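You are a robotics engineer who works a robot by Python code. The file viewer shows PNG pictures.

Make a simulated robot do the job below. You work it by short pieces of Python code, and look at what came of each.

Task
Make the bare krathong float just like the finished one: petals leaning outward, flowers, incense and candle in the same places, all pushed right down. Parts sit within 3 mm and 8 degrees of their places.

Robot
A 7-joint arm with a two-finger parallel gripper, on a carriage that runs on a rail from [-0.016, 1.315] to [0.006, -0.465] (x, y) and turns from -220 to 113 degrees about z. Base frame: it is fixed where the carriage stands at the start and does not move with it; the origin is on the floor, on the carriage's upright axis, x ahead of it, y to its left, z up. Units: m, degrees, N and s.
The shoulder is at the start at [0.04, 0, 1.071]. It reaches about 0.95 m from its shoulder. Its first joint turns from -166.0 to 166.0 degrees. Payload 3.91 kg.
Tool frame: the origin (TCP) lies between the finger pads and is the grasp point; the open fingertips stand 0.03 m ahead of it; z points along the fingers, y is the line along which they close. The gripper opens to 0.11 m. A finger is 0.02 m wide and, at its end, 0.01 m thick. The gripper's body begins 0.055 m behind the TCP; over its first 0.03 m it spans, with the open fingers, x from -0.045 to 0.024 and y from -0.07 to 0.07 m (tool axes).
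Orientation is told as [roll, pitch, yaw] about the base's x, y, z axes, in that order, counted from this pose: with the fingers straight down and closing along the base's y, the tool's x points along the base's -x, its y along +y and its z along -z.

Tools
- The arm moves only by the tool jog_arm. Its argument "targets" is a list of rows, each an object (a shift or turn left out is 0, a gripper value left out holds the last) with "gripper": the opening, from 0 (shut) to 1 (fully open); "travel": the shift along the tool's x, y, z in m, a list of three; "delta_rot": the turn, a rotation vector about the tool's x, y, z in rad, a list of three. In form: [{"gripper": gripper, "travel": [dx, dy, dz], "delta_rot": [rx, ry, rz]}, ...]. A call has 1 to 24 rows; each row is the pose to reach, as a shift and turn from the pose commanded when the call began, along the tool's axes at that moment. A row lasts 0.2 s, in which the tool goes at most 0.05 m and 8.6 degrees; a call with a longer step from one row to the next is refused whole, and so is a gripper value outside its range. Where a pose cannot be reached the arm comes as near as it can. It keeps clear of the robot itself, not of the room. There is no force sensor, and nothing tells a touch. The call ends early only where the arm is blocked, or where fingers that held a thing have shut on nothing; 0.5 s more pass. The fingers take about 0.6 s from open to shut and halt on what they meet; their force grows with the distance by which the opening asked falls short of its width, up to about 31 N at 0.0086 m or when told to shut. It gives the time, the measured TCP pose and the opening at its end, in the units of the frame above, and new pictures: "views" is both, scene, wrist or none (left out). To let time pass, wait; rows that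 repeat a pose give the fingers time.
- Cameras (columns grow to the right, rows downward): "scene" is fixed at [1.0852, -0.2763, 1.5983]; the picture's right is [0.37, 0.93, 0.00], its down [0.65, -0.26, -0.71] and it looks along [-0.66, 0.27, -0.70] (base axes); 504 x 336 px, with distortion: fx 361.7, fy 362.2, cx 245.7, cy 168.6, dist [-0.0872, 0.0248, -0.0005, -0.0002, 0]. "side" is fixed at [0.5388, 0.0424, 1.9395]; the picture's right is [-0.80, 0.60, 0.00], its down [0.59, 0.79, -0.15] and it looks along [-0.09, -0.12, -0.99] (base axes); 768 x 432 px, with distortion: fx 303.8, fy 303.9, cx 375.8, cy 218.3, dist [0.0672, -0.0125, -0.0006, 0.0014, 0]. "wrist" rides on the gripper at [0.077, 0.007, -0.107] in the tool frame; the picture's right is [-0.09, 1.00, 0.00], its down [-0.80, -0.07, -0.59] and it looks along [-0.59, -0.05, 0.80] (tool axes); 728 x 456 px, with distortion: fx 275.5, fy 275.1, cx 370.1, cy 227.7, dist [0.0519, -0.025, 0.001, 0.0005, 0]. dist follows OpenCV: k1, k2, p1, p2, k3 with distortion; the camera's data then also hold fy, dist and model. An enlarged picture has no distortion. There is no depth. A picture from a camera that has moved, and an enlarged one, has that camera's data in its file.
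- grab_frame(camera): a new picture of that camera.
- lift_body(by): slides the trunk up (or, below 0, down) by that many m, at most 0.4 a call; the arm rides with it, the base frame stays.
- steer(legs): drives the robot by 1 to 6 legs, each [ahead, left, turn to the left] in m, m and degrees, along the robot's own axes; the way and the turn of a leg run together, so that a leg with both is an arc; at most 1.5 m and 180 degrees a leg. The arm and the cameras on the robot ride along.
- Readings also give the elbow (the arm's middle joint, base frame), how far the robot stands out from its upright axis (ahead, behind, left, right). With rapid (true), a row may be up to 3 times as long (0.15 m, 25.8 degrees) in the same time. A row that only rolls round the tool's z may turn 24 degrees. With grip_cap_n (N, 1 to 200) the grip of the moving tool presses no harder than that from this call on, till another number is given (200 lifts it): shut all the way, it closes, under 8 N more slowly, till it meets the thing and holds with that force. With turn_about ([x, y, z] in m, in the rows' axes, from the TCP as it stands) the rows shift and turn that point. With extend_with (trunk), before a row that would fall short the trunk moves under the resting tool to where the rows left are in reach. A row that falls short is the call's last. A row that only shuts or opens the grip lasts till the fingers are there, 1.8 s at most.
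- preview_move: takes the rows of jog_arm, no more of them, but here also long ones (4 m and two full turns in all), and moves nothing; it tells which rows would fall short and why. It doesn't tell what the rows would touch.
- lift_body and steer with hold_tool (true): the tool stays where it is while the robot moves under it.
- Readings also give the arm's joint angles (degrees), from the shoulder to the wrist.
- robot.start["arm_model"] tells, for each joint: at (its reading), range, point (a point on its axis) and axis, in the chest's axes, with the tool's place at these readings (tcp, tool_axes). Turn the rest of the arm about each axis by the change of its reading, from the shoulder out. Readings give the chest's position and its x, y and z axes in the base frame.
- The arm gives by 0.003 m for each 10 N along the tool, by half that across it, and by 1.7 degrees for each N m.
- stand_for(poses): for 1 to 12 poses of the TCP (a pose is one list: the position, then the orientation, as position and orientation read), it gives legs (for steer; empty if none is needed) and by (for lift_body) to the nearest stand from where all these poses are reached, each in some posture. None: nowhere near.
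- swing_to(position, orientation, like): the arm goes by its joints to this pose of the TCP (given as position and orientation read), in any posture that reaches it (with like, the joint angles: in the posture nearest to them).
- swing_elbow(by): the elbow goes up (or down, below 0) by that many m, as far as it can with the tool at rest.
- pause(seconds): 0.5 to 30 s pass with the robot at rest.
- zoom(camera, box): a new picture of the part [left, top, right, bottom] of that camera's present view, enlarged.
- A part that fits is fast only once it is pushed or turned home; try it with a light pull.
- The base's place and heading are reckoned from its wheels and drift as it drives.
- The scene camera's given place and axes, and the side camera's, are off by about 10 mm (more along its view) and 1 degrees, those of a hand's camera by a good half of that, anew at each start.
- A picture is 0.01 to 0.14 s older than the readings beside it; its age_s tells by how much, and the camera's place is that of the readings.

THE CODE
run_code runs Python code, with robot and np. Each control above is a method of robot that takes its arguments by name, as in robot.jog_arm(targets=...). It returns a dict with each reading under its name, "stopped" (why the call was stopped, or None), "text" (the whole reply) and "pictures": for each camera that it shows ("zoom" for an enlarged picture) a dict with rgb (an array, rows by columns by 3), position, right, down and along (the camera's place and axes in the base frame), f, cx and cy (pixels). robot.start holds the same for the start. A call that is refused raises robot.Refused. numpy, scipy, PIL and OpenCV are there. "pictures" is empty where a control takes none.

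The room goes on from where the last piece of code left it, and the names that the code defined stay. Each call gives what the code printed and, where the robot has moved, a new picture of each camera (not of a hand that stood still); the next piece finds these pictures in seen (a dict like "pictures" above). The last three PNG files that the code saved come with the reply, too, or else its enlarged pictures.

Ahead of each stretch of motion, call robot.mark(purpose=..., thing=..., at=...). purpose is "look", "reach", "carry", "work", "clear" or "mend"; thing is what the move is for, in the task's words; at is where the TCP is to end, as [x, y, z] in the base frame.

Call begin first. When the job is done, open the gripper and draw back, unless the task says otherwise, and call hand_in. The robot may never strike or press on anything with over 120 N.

Request:
begin()

```text
The code runs in /workdir/runs/start0.
clock: 0.0
position: [0.18, -0.4013, 1.1493]
orientation: [-0.1, 0.0, 0.0]
finger_gap: 0.1101
joint angles: [34.7, 7.2, -39.4, 104.9, 4.9, 69.6, -75.6]
elbow: [0.0846, -0.0634, 1.4448]
trunk travel left (down, up): [-0.516, 0.074]
robot x, y, heading: [0.0014, -0.0013, 0.1]
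stands out: [0.227, 0.209, 1.526, 0.676]
chest position: [-0.0001, -0.0002, 1.0716]
chest axes: [[1.0, 0.0, 0.0], [0.0, 1.0, 0.0], [0.0, 0.0, 1.0]]
at 0 s; pictures: scene, wrist, side
```

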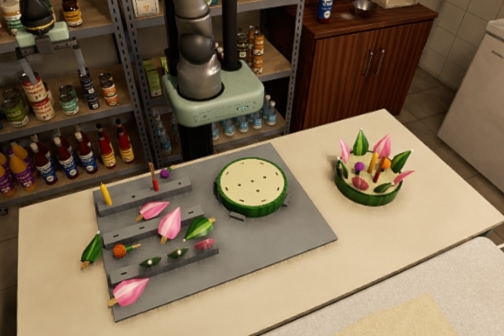

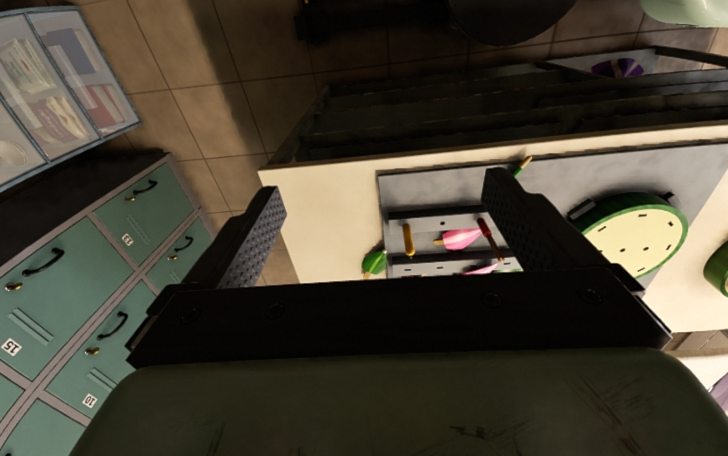

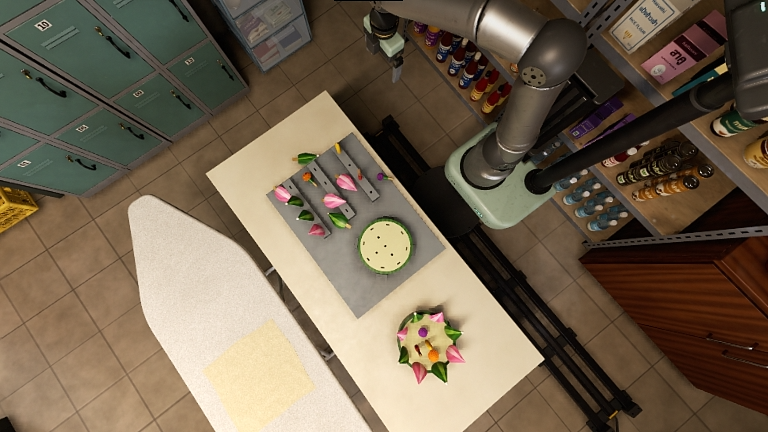

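```python
print(robot.start.keys())
print(robot.start['arm_model'])
print(robot.start['text'])
import os
from PIL import Image
def sv(p,name): Image.fromarray(p['rgb']).save(name)
def zm(cam,box,name=None):
    r=robot.zoom(camera=cam,box=box); p=r['pictures']['zoom']
    if name: sv(p,name)
    return p
Z={}
Z['sf']=zm('scene',[325,118,425,213],'a.png')
Z['df']=zm('side',[385,297,475,392],'b.png')
Z['db']=zm('side',[345,207,425,287],'c.png')
for k,p in Z.items():
    print({a:(b if a!='rgb' else b.shape) for a,b in p.items()})
for k,p in robot.start['pictures'].items():
    print({a:(b if a!='rgb' else b.shape) for a,b in p.items()})
```

```text
dict_keys(['stopped', 'text', 'clock', 'position', 'orientation', 'finger_gap', 'joint angles', 'elbow', 'trunk travel left (down, up)', 'robot x, y, heading', 'stands out', 'chest position', 'chest axes', 'pictures', 'arm_model'])
{'at': [34.73, 7.18, -39.37, 104.88, 4.85, 69.62, -75.56], 'range': [[-164.0, 164.0], [-84.0, 118.0], [-147.0, 147.0], [2.0, 147.0], [-164.0, 164.0], [-115.0, 115.0], [-172.0, 172.0]], 'point': [[0.04, 0.0, -0.16], [0.04, 0.0, 0.0], [0.0517, -0.0081, 0.1131], [0.0892, -0.0633, 0.3734], [0.1225, -0.1798, 0.3686], [0.1797, -0.402, 0.2833], [0.1797, -0.402, 0.2133]], 'axis': [[0.0, 0.0, -1.0], [0.5697, 0.8219, 0.0], [0.1028, -0.0712, 0.9921], [0.9577, 0.2768, -0.0793], [0.2335, -0.9079, -0.3482], [0.9685, 0.2492, -0.0001], [-0.0001, -0.0001, -1.0]], 'slides': [False, False, False, False, False, False, False], 'tcp': [0.1797, -0.402, 0.0783], 'tool_axes': [[-1.0, 0.0002, 0.0001], [0.0002, 1.0, -0.0001], [-0.0001, -0.0001, -1.0]]}
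clock: 0.0
position: [0.18, -0.4013, 1.1493]
orientation: [-0.1, 0.0, 0.0]
finger_gap: 0.1101
joint angles: [34.7, 7.2, -39.4, 104.9, 4.9, 69.6, -75.6]
elbow: [0.0846, -0.0634, 1.4448]
trunk travel left (down, up): [-0.516, 0.074]
robot x, y, heading: [0.0014, -0.0013, 0.1]
stands out: [0.227, 0.209, 1.526, 0.676]
chest position: [-0.0001, -0.0002, 1.0716]
chest axes: [[1.0, 0.0, 0.0], [0.0, 1.0, 0.0], [0.0, 0.0, 1.0]]
{'position': array([ 1.0852, -0.2763,  1.5983]), 'right': array([0.3747, 0.9271, 0.    ]), 'down': array([ 0.6525, -0.2637, -0.7104]), 'along': array([-0.6587,  0.2662, -0.7037]), 'f': 1236.5, 'cx': -197.8, 'cy': 176.4, 'age_s': 0.116, 'rgb': (332, 504, 3)}
{'position': array([0.5388, 0.0424, 1.9395]), 'right': array([-0.8024,  0.5968,  0.    ]), 'down': array([ 0.5903,  0.7937, -0.1472]), 'along': array([-0.0878, -0.1181, -0.9891]), 'f': 1427.4, 'cx': 132.9, 'cy': -365.5, 'age_s': 0.106, 'rgb': (435, 768, 3)}
{'position': array([0.5388, 0.0424, 1.9395]), 'right': array([-0.8024,  0.5968,  0.    ]), 'down': array([ 0.5903,  0.7937, -0.1472]), 'along': array([-0.0878, -0.1181, -0.9891]), 'f': 1658.6, 'cx': 334.0, 'cy': 61.5, 'age_s': 0.106, 'rgb': (435, 768, 3)}
{'position': array([ 1.0852, -0.2763,  1.5983]), 'right': array([0.3747, 0.9271, 0.    ]), 'down': array([ 0.6525, -0.2637, -0.7104]), 'along': array([-0.6587,  0.2662, -0.7037]), 'f': 361.7, 'cx': 245.7, 'cy': 168.6, 'fy': 362.2, 'dist': array([-0.0872,  0.0248, -0.0005, -0.0002,  0.    ]), 'model': 'radial', 'age_s': 0.116, 'rgb': (336, 504, 3)}
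{'position': array([ 0.103 , -0.3963,  1.2564]), 'right': array([ 8.820e-02,  9.961e-01, -4.000e-04]), 'down': array([ 0.7998, -0.0706,  0.596 ]), 'along': array([ 0.5937, -0.0528, -0.8029]), 'f': 275.5, 'cx': 370.1, 'cy': 227.7, 'fy': 275.1, 'dist': array([ 0.0519, -0.025 ,  0.001 ,  0.0005,  0.    ]), 'model': 'radial', 'age_s': 0.115, 'rgb': (456, 728, 3)}
{'position': array([0.5388, 0.0424, 1.9395]), 'right': array([-0.8024,  0.5968,  0.    ]), 'down': array([ 0.5903,  0.7937, -0.1472]), 'along': array([-0.0878, -0.1181, -0.9891]), 'f': 303.8, 'cx': 375.8, 'cy': 218.3, 'fy': 303.9, 'dist': array([ 0.0672, -0.0125, -0.0006,  0.0014,  0.    ]), 'model': 'radial', 'age_s': 0.106, 'rgb': (432, 768, 3)}
at 0 s; pictures: a.png, b.png, c.png
```

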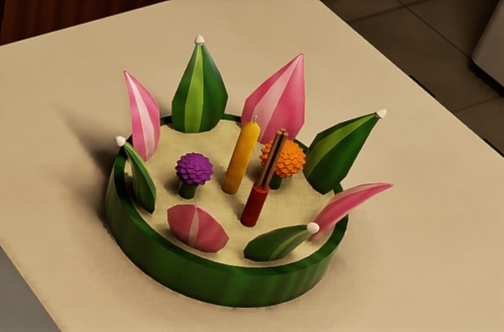

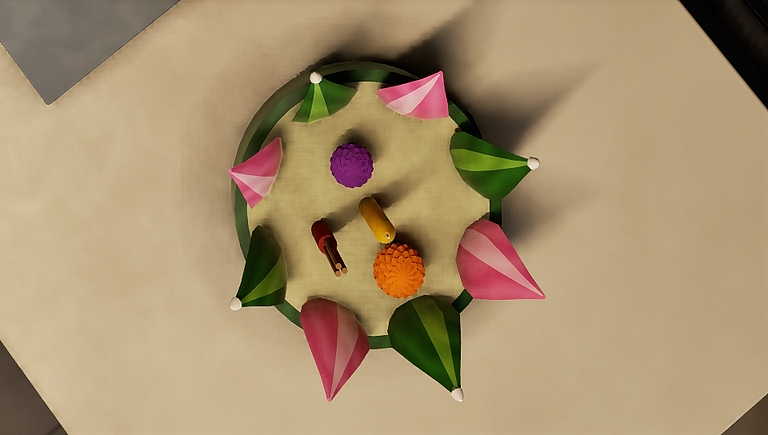

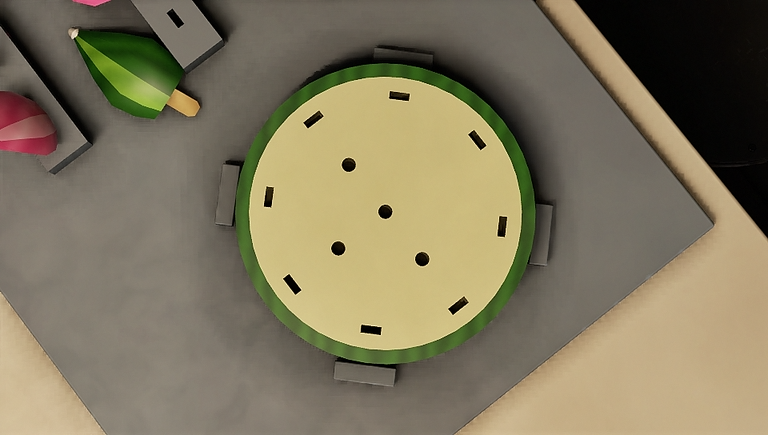

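```python
Z['sp']=zm('scene',[70,150,240,320],'a.png')
Z['dp']=zm('side',[260,130,410,250],'b.png')
Z['sb']=zm('scene',[200,145,305,230],'c.png')
```

```text
at 0 s; pictures: a.png, b.png, c.png
```

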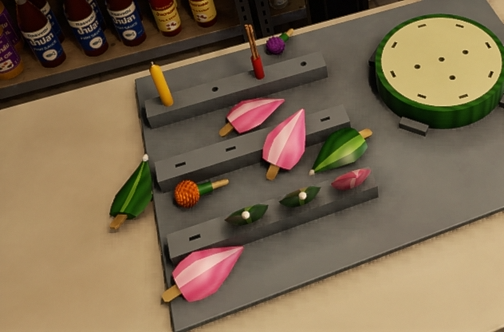

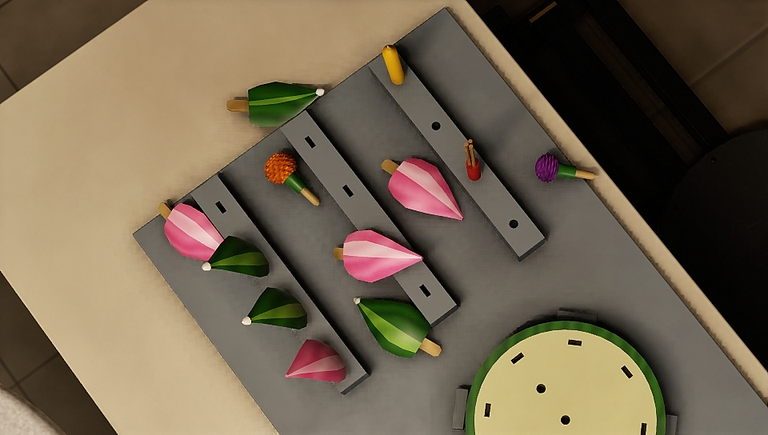

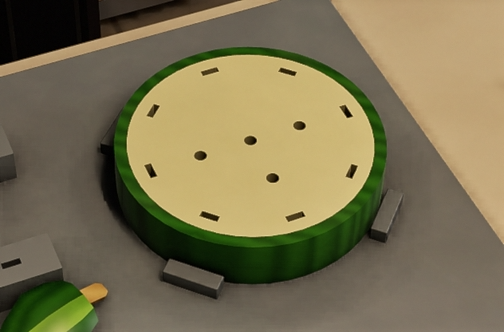

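```python
import cv2
def up(p,s=2): return cv2.resize(p['rgb'],None,fx=s,fy=s,interpolation=cv2.INTER_CUBIC)
def zc(cam,u,v,z=6):
    W,H={'scene':(504,336),'side':(768,432),'wrist':(728,456)}[cam]
    w,h=W/z/2,H/z/2
    return zm(cam,[u-w,v-h,u+w,v+h])
Z['d1']=zc('side',320,170)
Z['d2']=zc('side',330,215)
Z['d3']=zc('side',365,170)
for k,n in zip(['d1','d2','d3'],'abc'):
    Image.fromarray(up(Z[k])).save(n+'.png'); print(Z[k]['f'],Z[k]['cx'],Z[k]['cy'],Z[k]['rgb'].shape)
```

```text
1838.3 718.5 507.6 (435, 768, 3)
1833.8 658.1 237.2 (435, 768, 3)
1828.2 448.7 506.5 (435, 768, 3)
at 0 s; pictures: a.png, b.png, c.png
```

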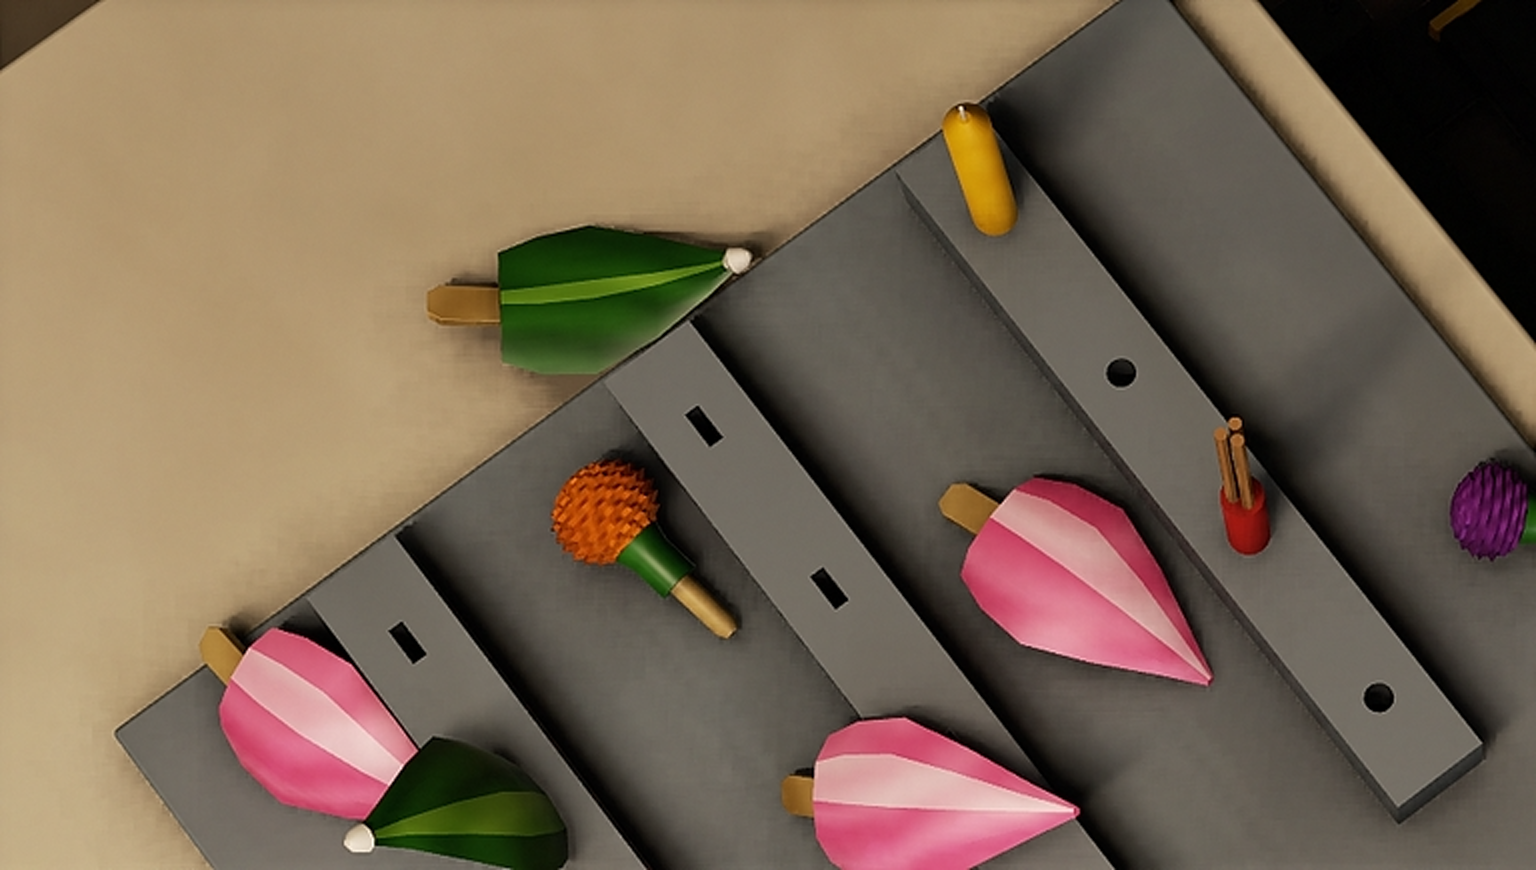

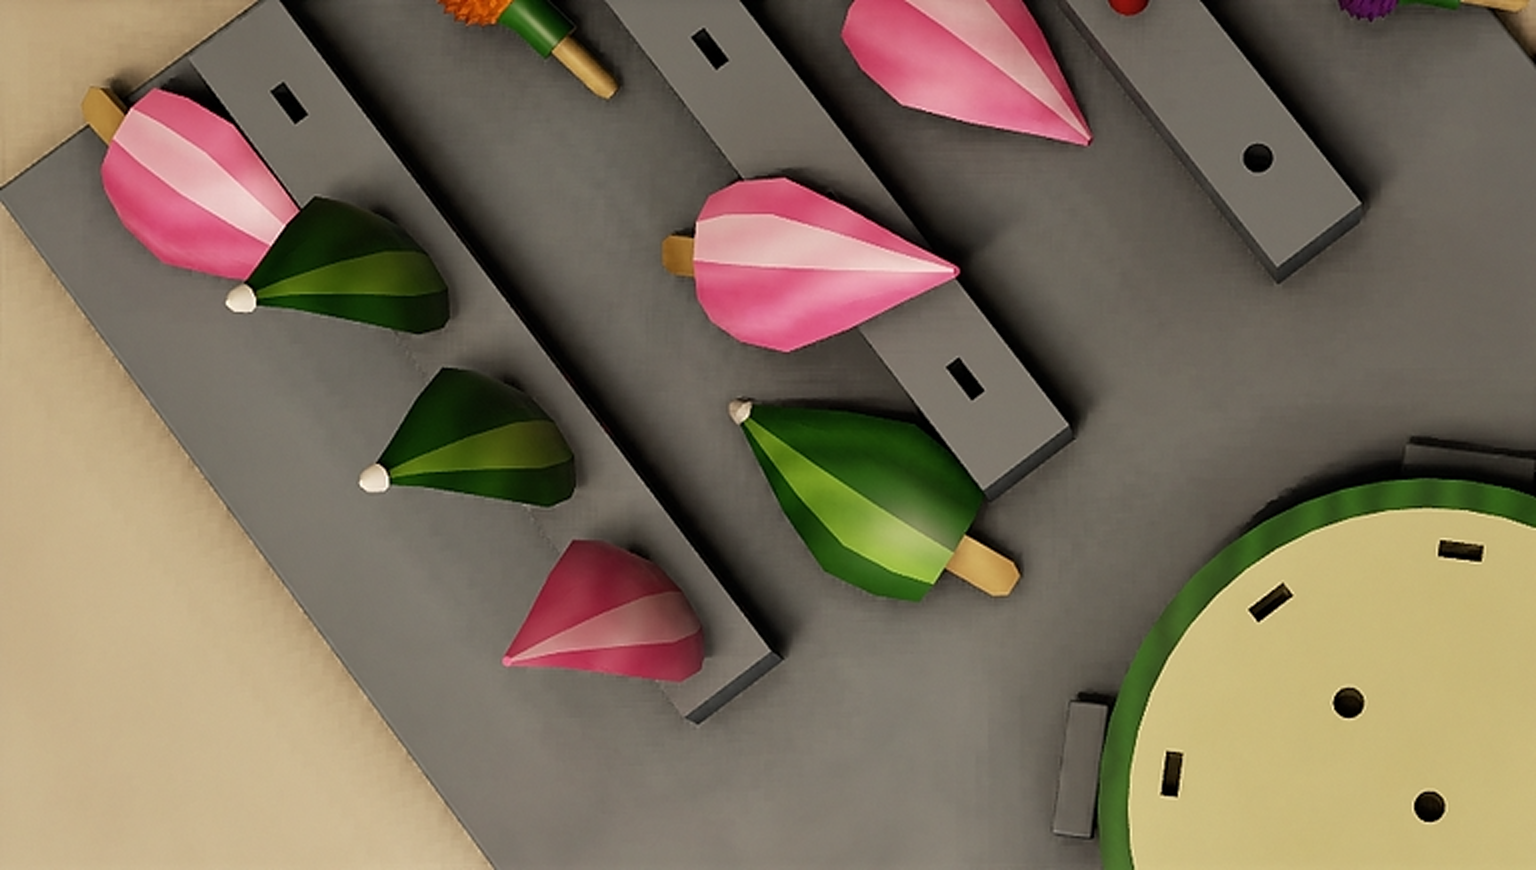

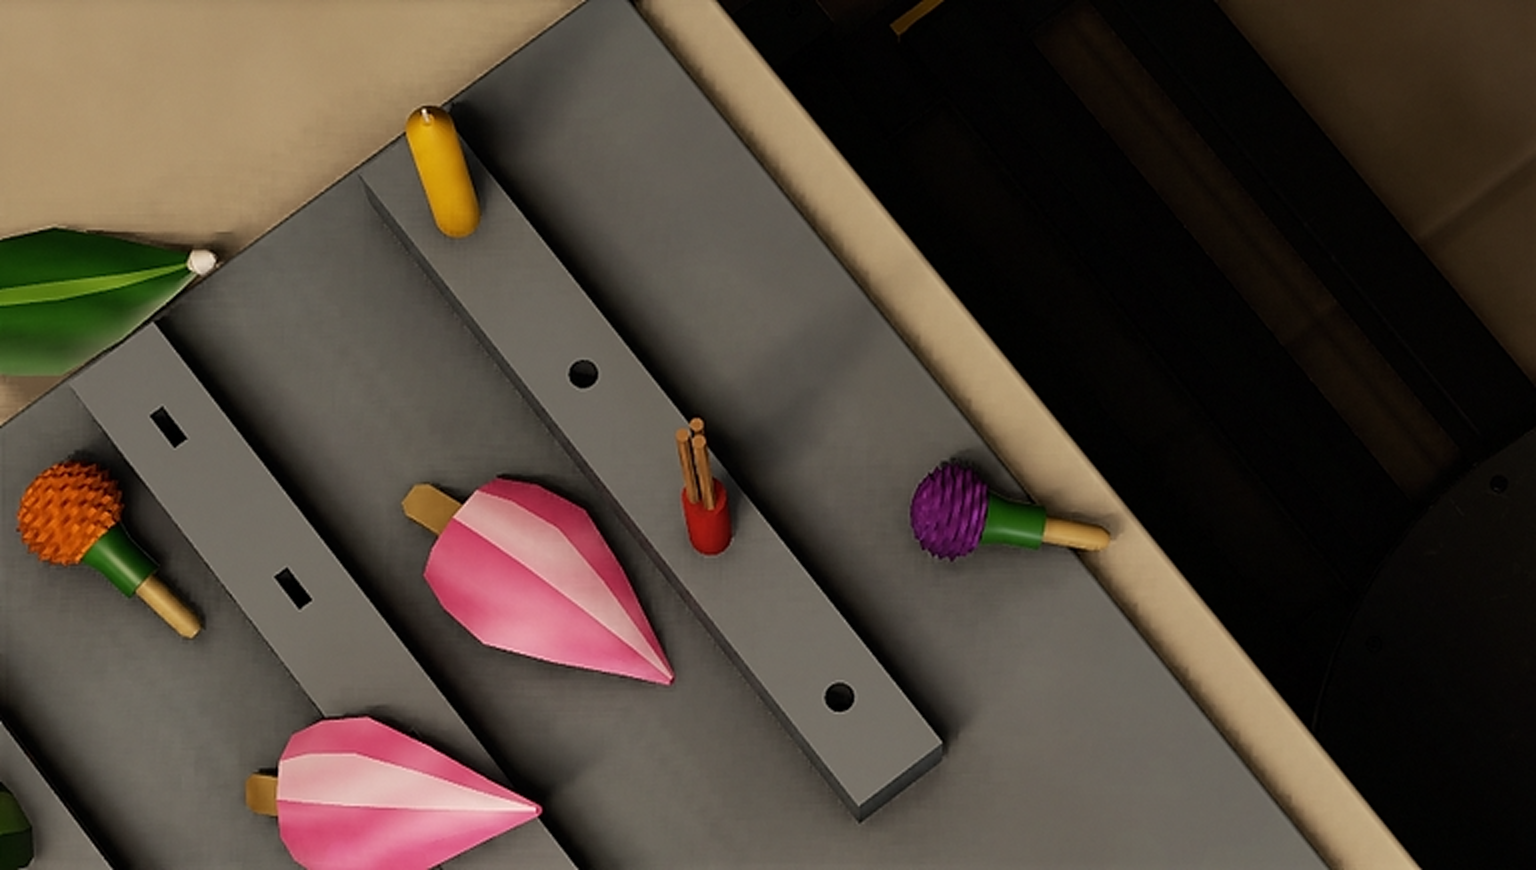

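```python
Z['s1']=zc('scene',135,190,5)
Z['s2']=zc('scene',180,240,5)
Z['s3']=zc('scene',118,268,4.3)
for k,n in zip(['s1','s2','s3'],'abc'):
    Image.fromarray(up(Z[k],3)).save(n+'.png'); print(Z[k]['f'],Z[k]['cx'],Z[k]['cy'],Z[k]['rgb'].shape)
```

```text
1756.7 797.2 59.7 (332, 504, 3)
1745.5 573.5 -182.6 (332, 504, 3)
1450.6 777.9 -242.9 (332, 504, 3)
at 0 s; pictures: a.png, b.png, c.png
```

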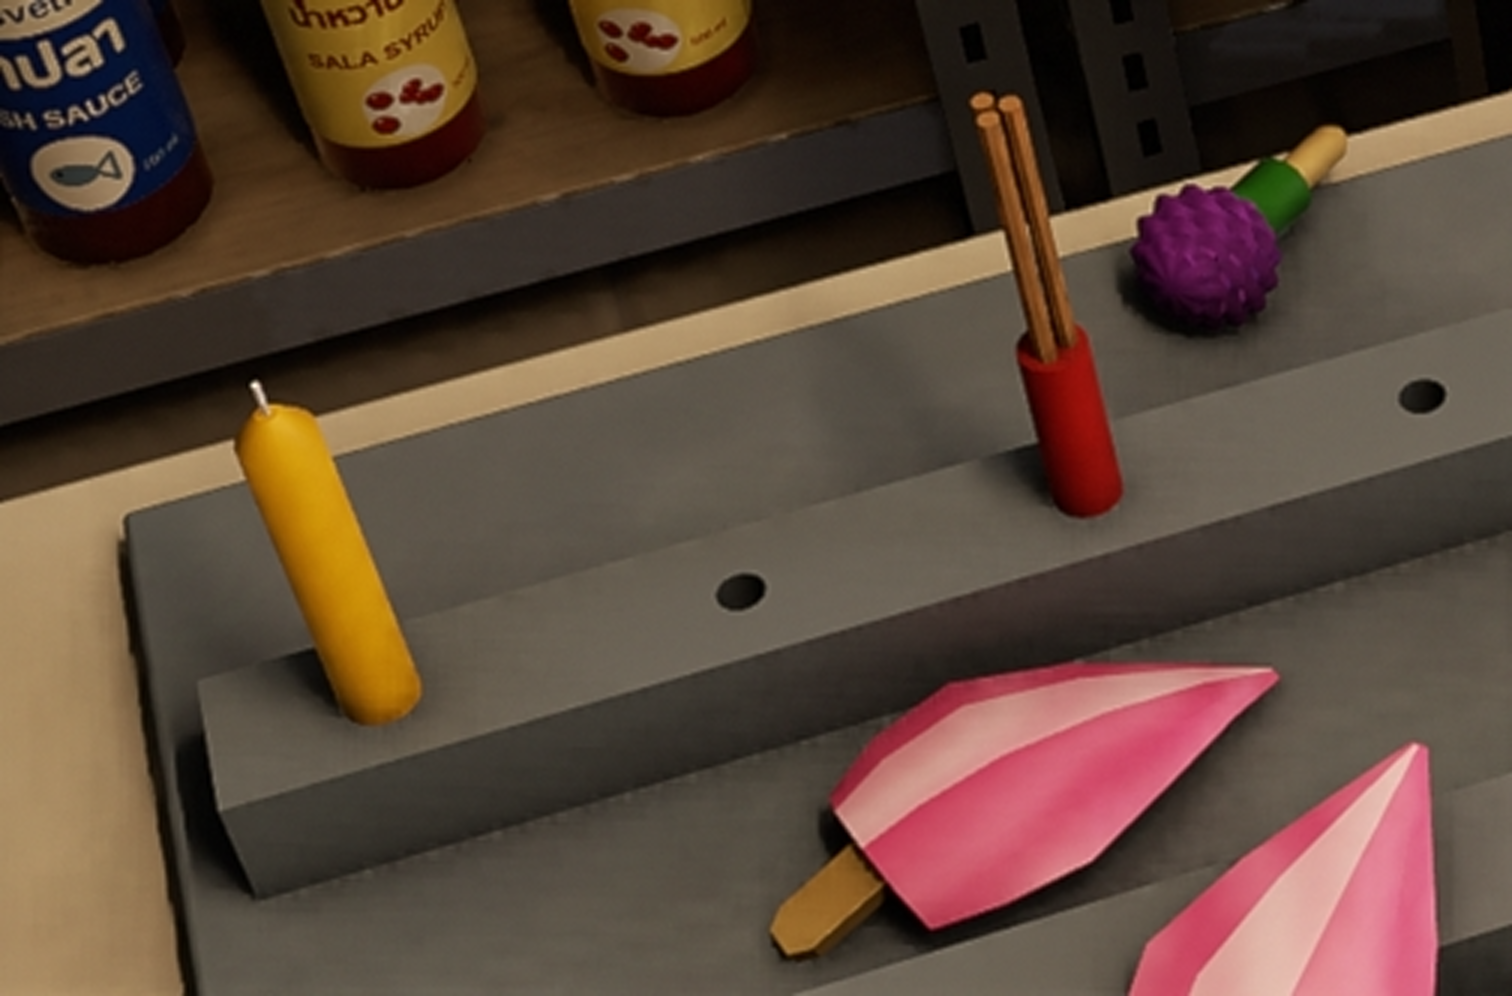

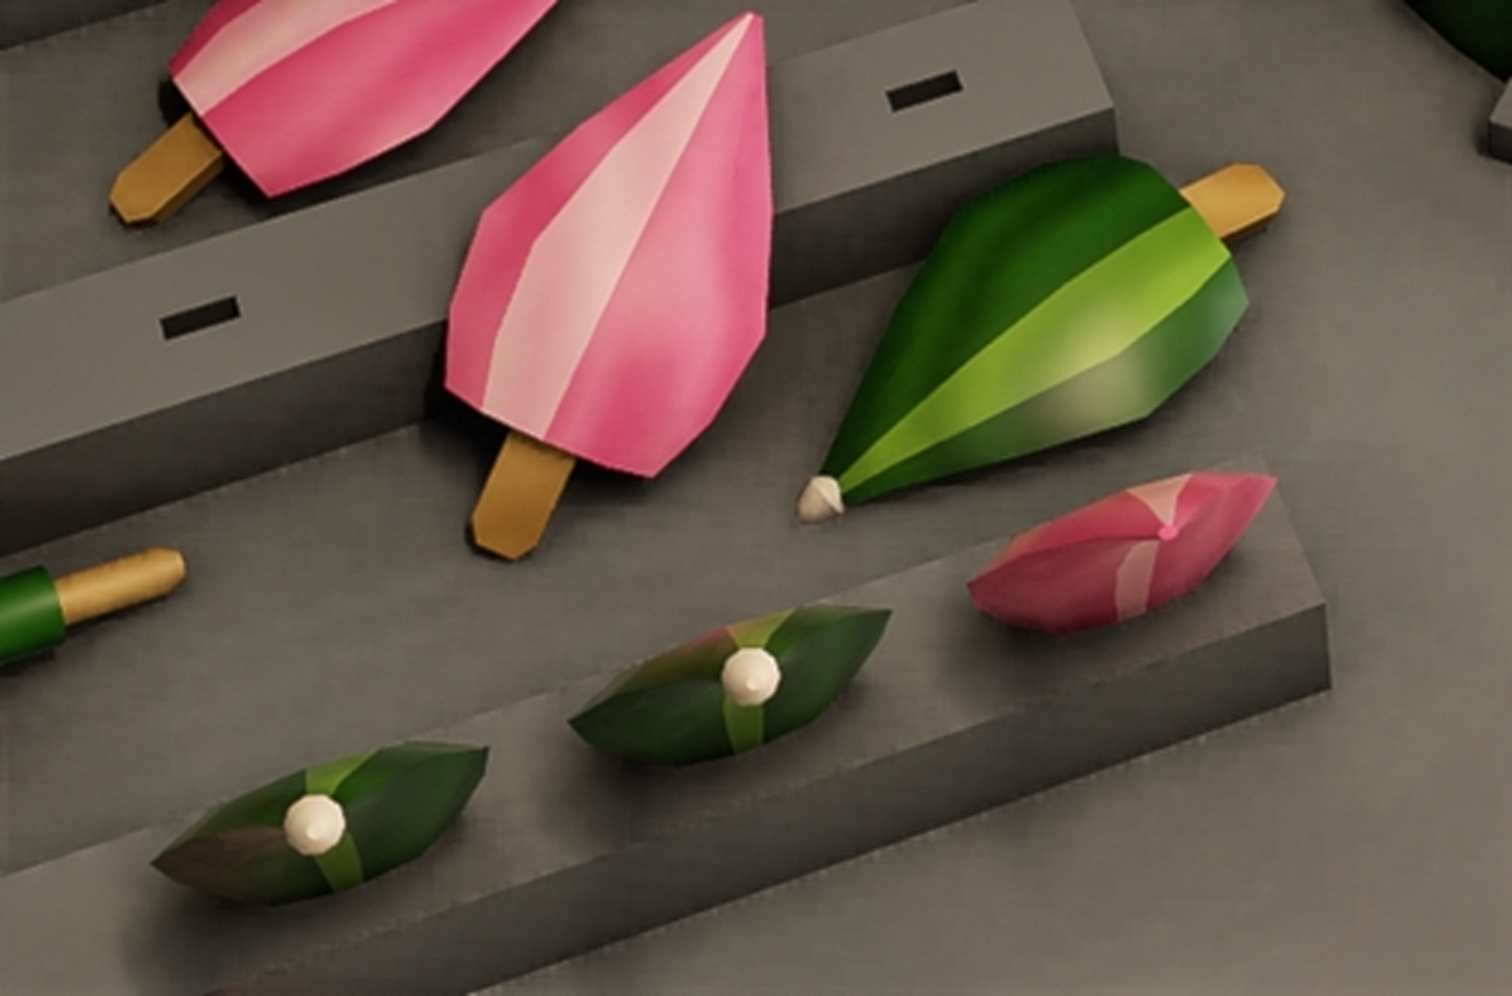

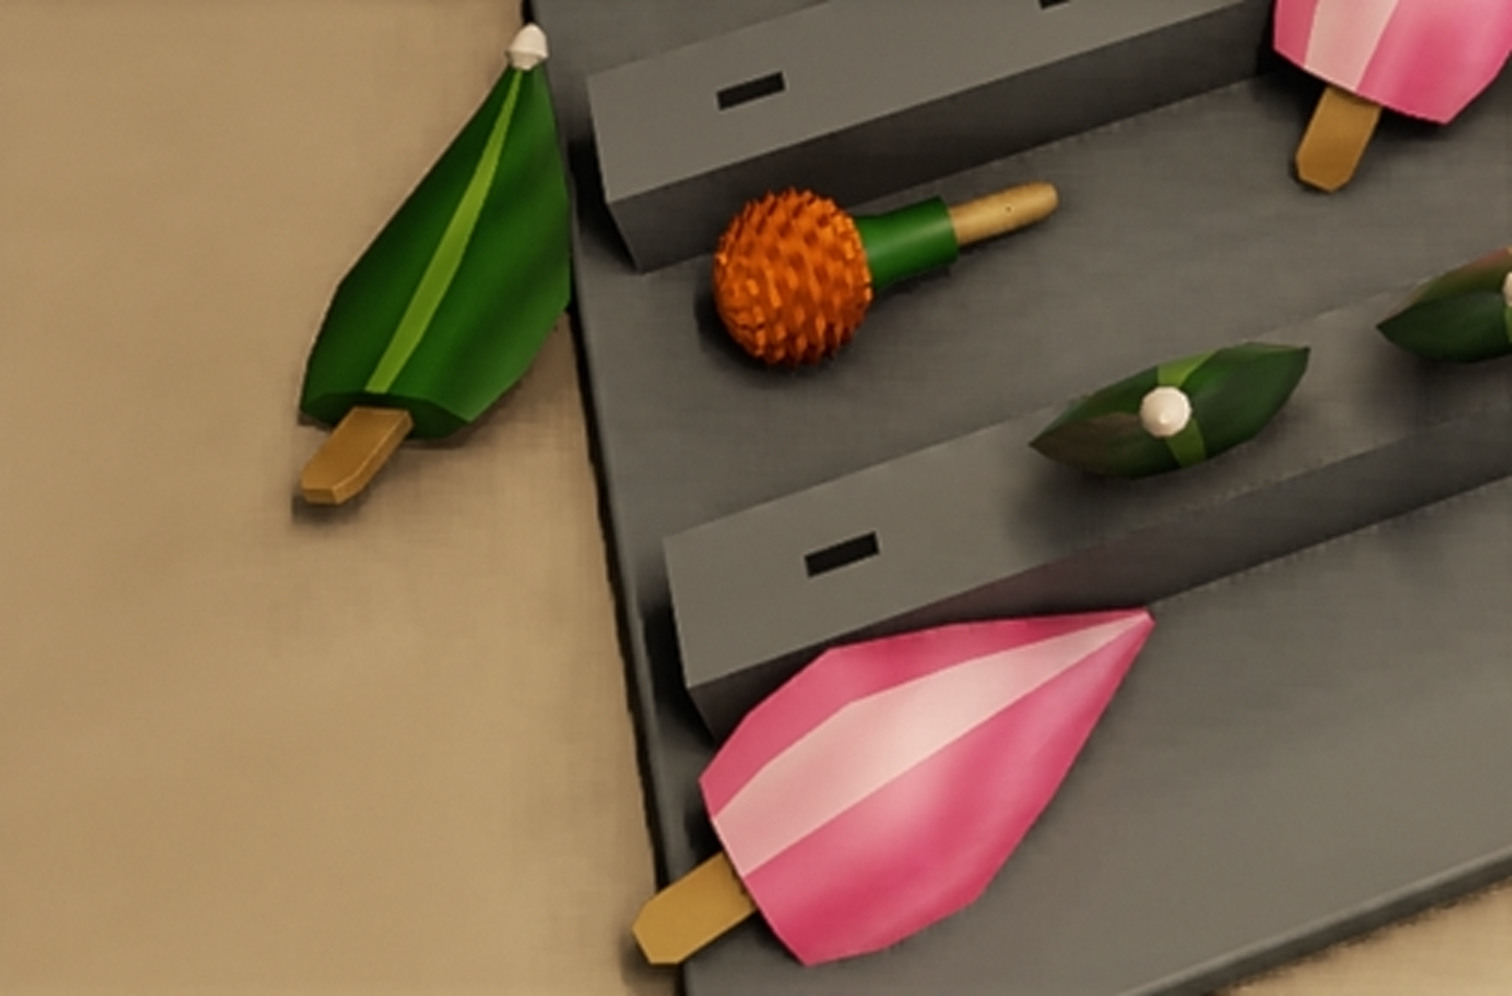

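```python
Z['db']=zc('side',385,246)
Z['sb']=zc('scene',252,187,5.3)
Z['wb']=zc('wrist',632,236,4.5)
for k,n,s in zip(['db','sb','wb'],'abc',[2,3,2]):
    Image.fromarray(up(Z[k],s)).save(n+'.png'); print(Z[k]['f'],Z[k]['cx'],Z[k]['cy'],Z[k]['rgb'].shape)
```

```text
1828.2 329.3 51.3 (435, 768, 3)
1889.6 218.8 69.3 (332, 504, 3)
1252.1 -800.8 190.6 (453, 728, 3)
at 0 s; pictures: a.png, b.png, c.png
```

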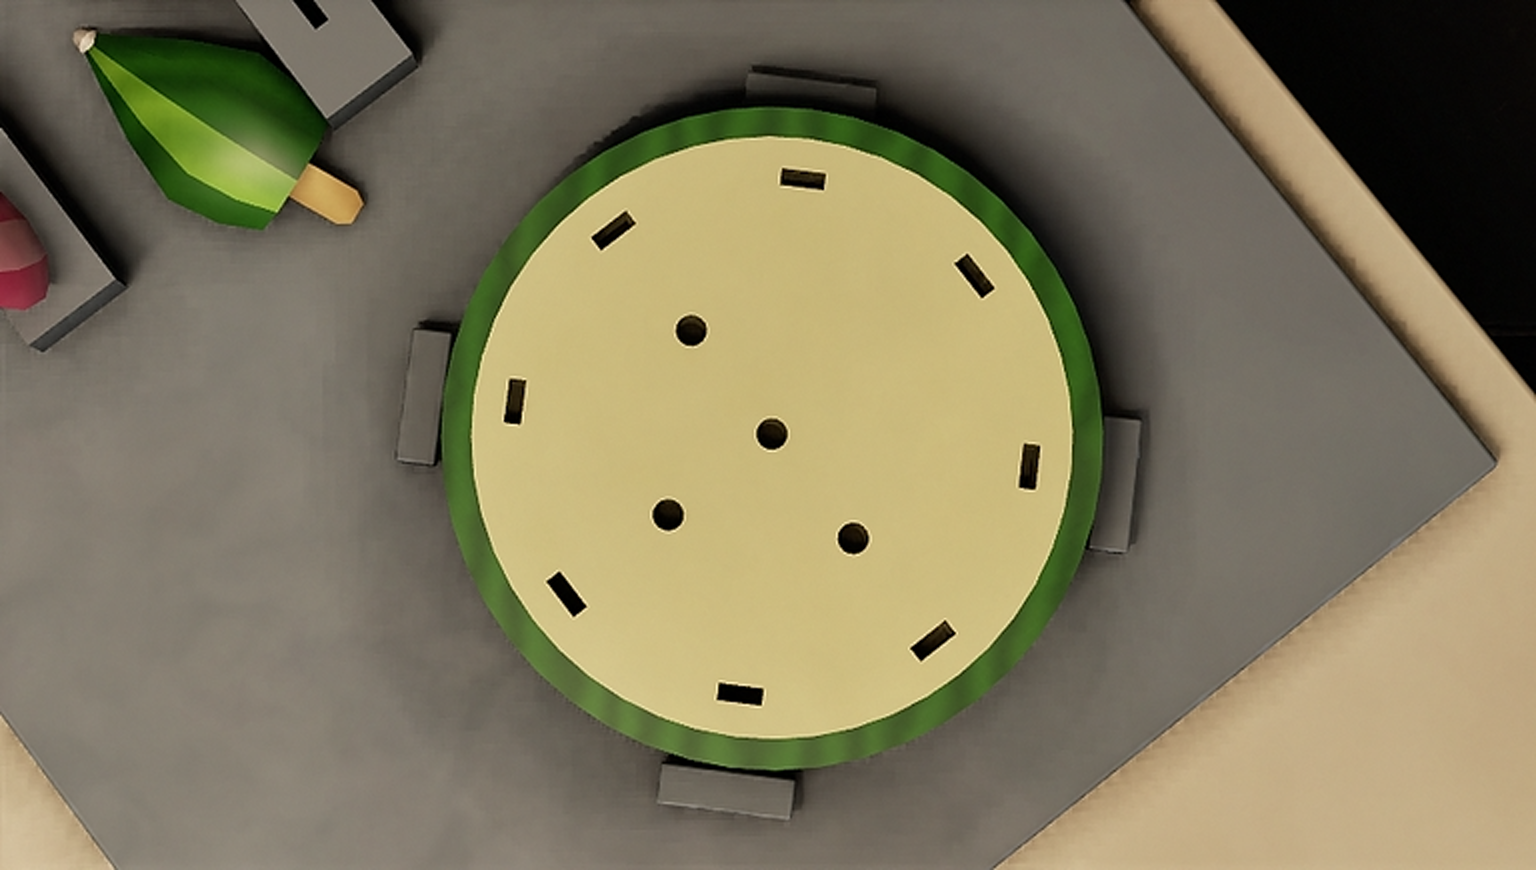

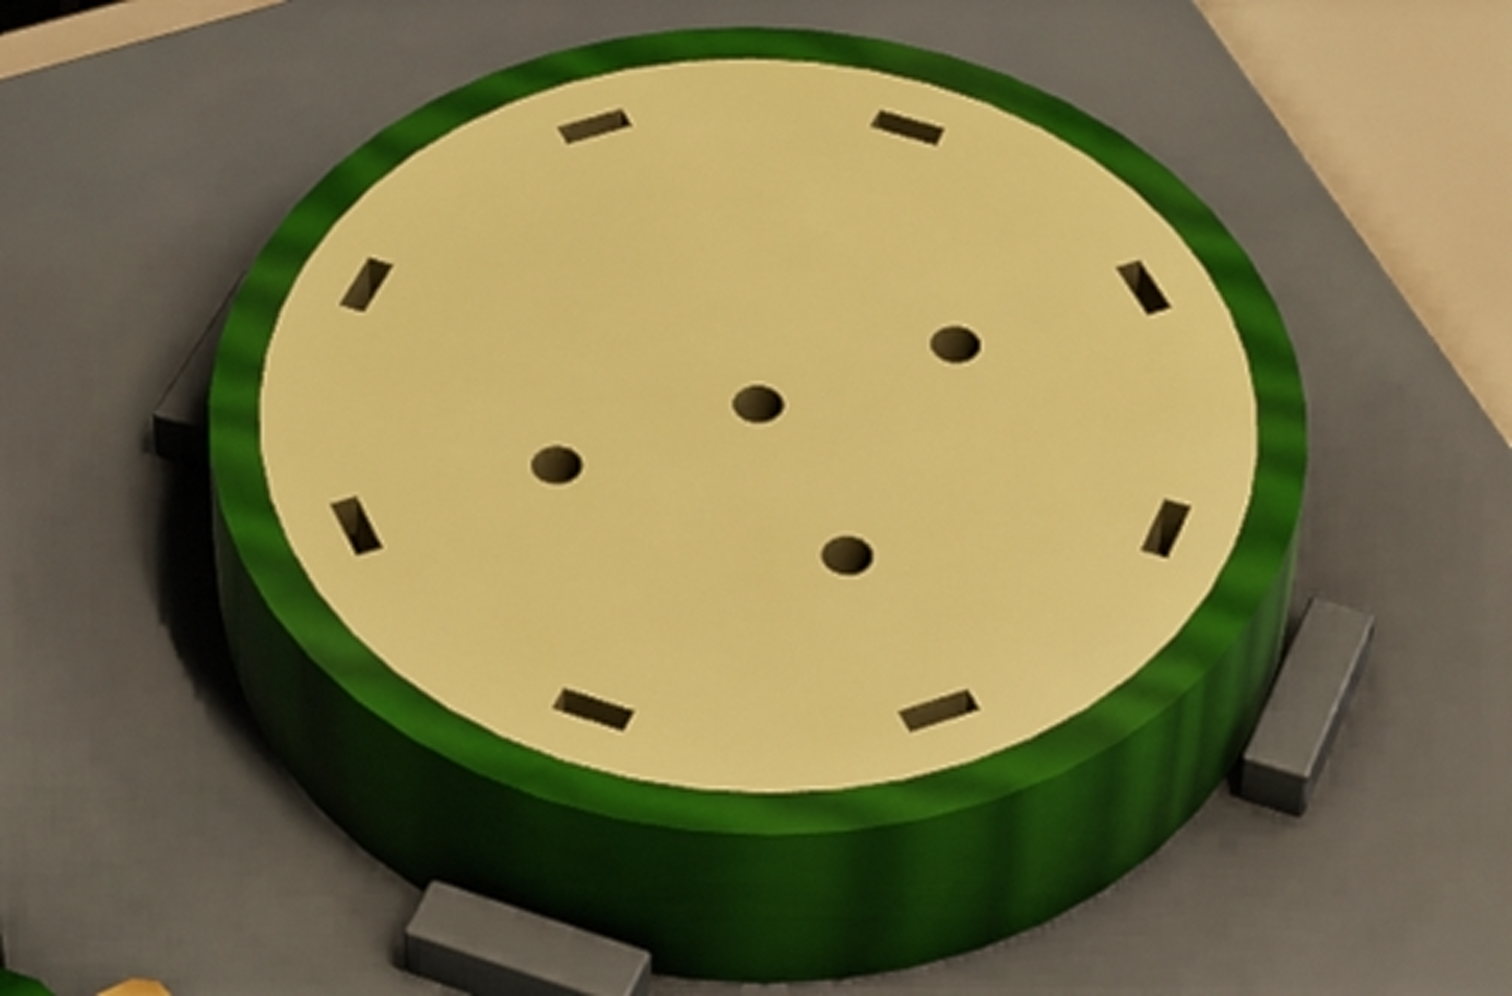

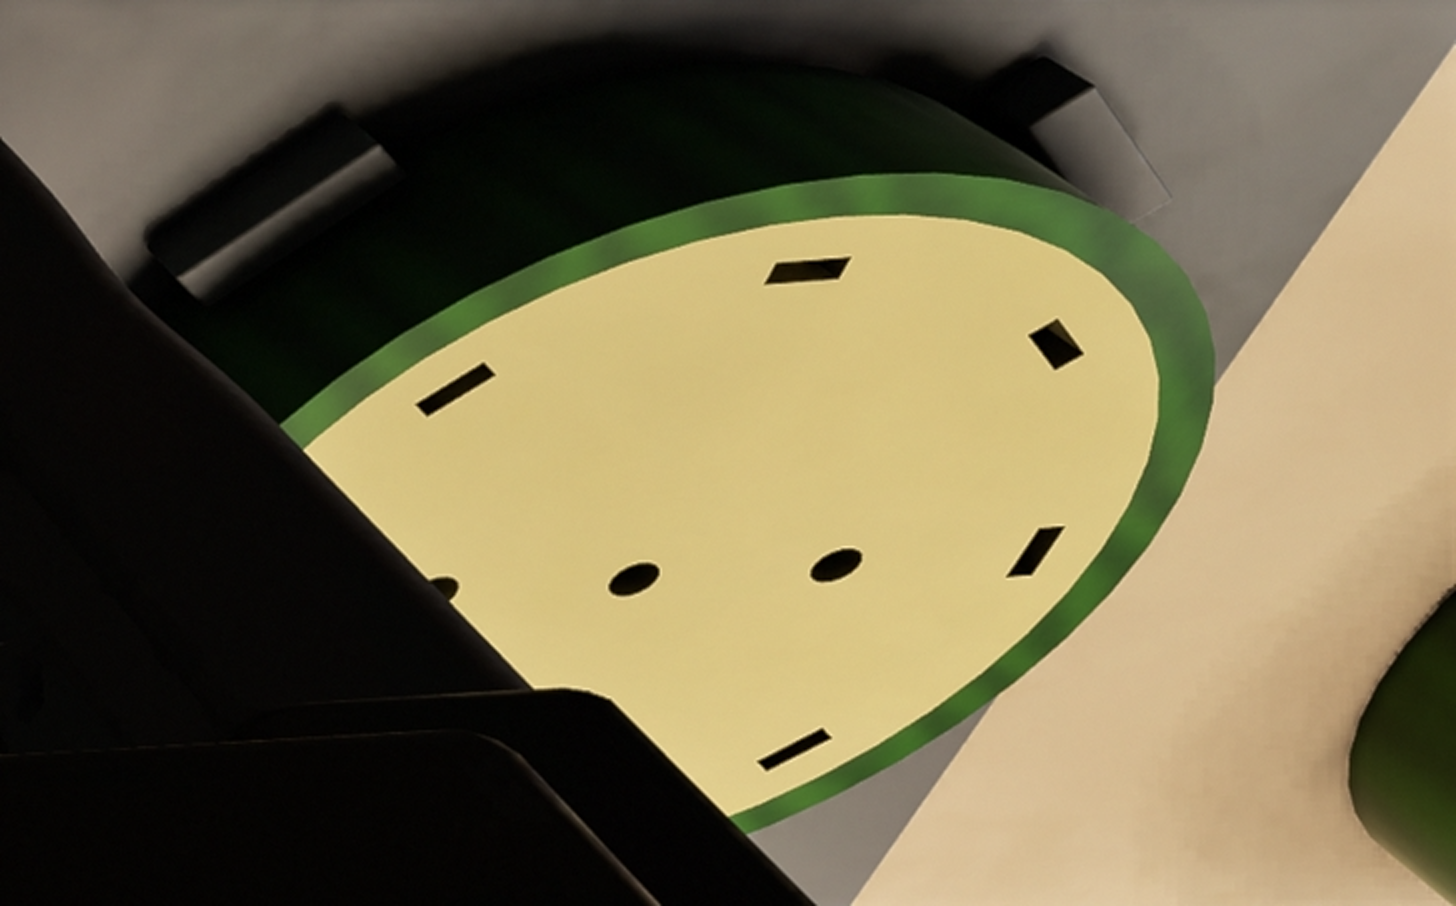

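```python
Z['dg']=zc('side',388,45,4)
Z['sg']=zc('scene',60,60,3.2)
Z['wp']=zc('wrist',445,225,4)
for k,n,s in zip(['dg','sg','wp'],'abc',[2,3,2]):
    Image.fromarray(up(Z[k],s)).save(n+'.png'); print(Z[k]['f'],Z[k]['cx'],Z[k]['cy'],Z[k]['rgb'].shape)
```

```text
Traceback (most recent call last):
  File "code6", line 1, in <module>
    Z['dg']=zc('side',388,45,4)
            ~~^^^^^^^^^^^^^^^^^
  File "code3", line 6, in zc
    return zm(cam,[u-w,v-h,u+w,v+h])
  File "code1", line 8, in zm
    r=robot.zoom(camera=cam,box=box); p=r['pictures']['zoom']
Refused: -9.0 is not a number from 0 to 432
at 0 s; pictures: none, as the robot has not moved
```

```python
def zc(cam,u,v,z=6):
    W,H={'scene':(504,336),'side':(768,432),'wrist':(728,456)}[cam]
    w,h=W/z/2,H/z/2
    u=float(np.clip(u,w,W-w)); v=float(np.clip(v,h,H-h))
    p=zm(cam,[max(0,u-w),max(0,v-h),min(W,u+w),min(H,v+h)]); p['cam']=cam
    return p
for k in Z: Z[k]['cam']={'s':'scene','d':'side','w':'wrist'}[k[0]]
Z['dg']=zc('side',388,45,4)
Z['sg']=zc('scene',60,60,3.2)
Z['wp']=zc('wrist',445,225,4)
for k,n,s in zip(['dg','sg','wp'],'abc',[2,3,2]):
    Image.fromarray(up(Z[k],s)).save(n+'.png'); print(Z[k]['f'],Z[k]['cx'],Z[k]['cy'],Z[k]['rgb'].shape)
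```

```text
1234.2 336.4 859.2 (435, 768, 3)
1064.9 763.2 497.8 (332, 504, 3)
1096.4 70.9 237.5 (453, 728, 3)
at 0 s; pictures: a.png, b.png, c.png
```

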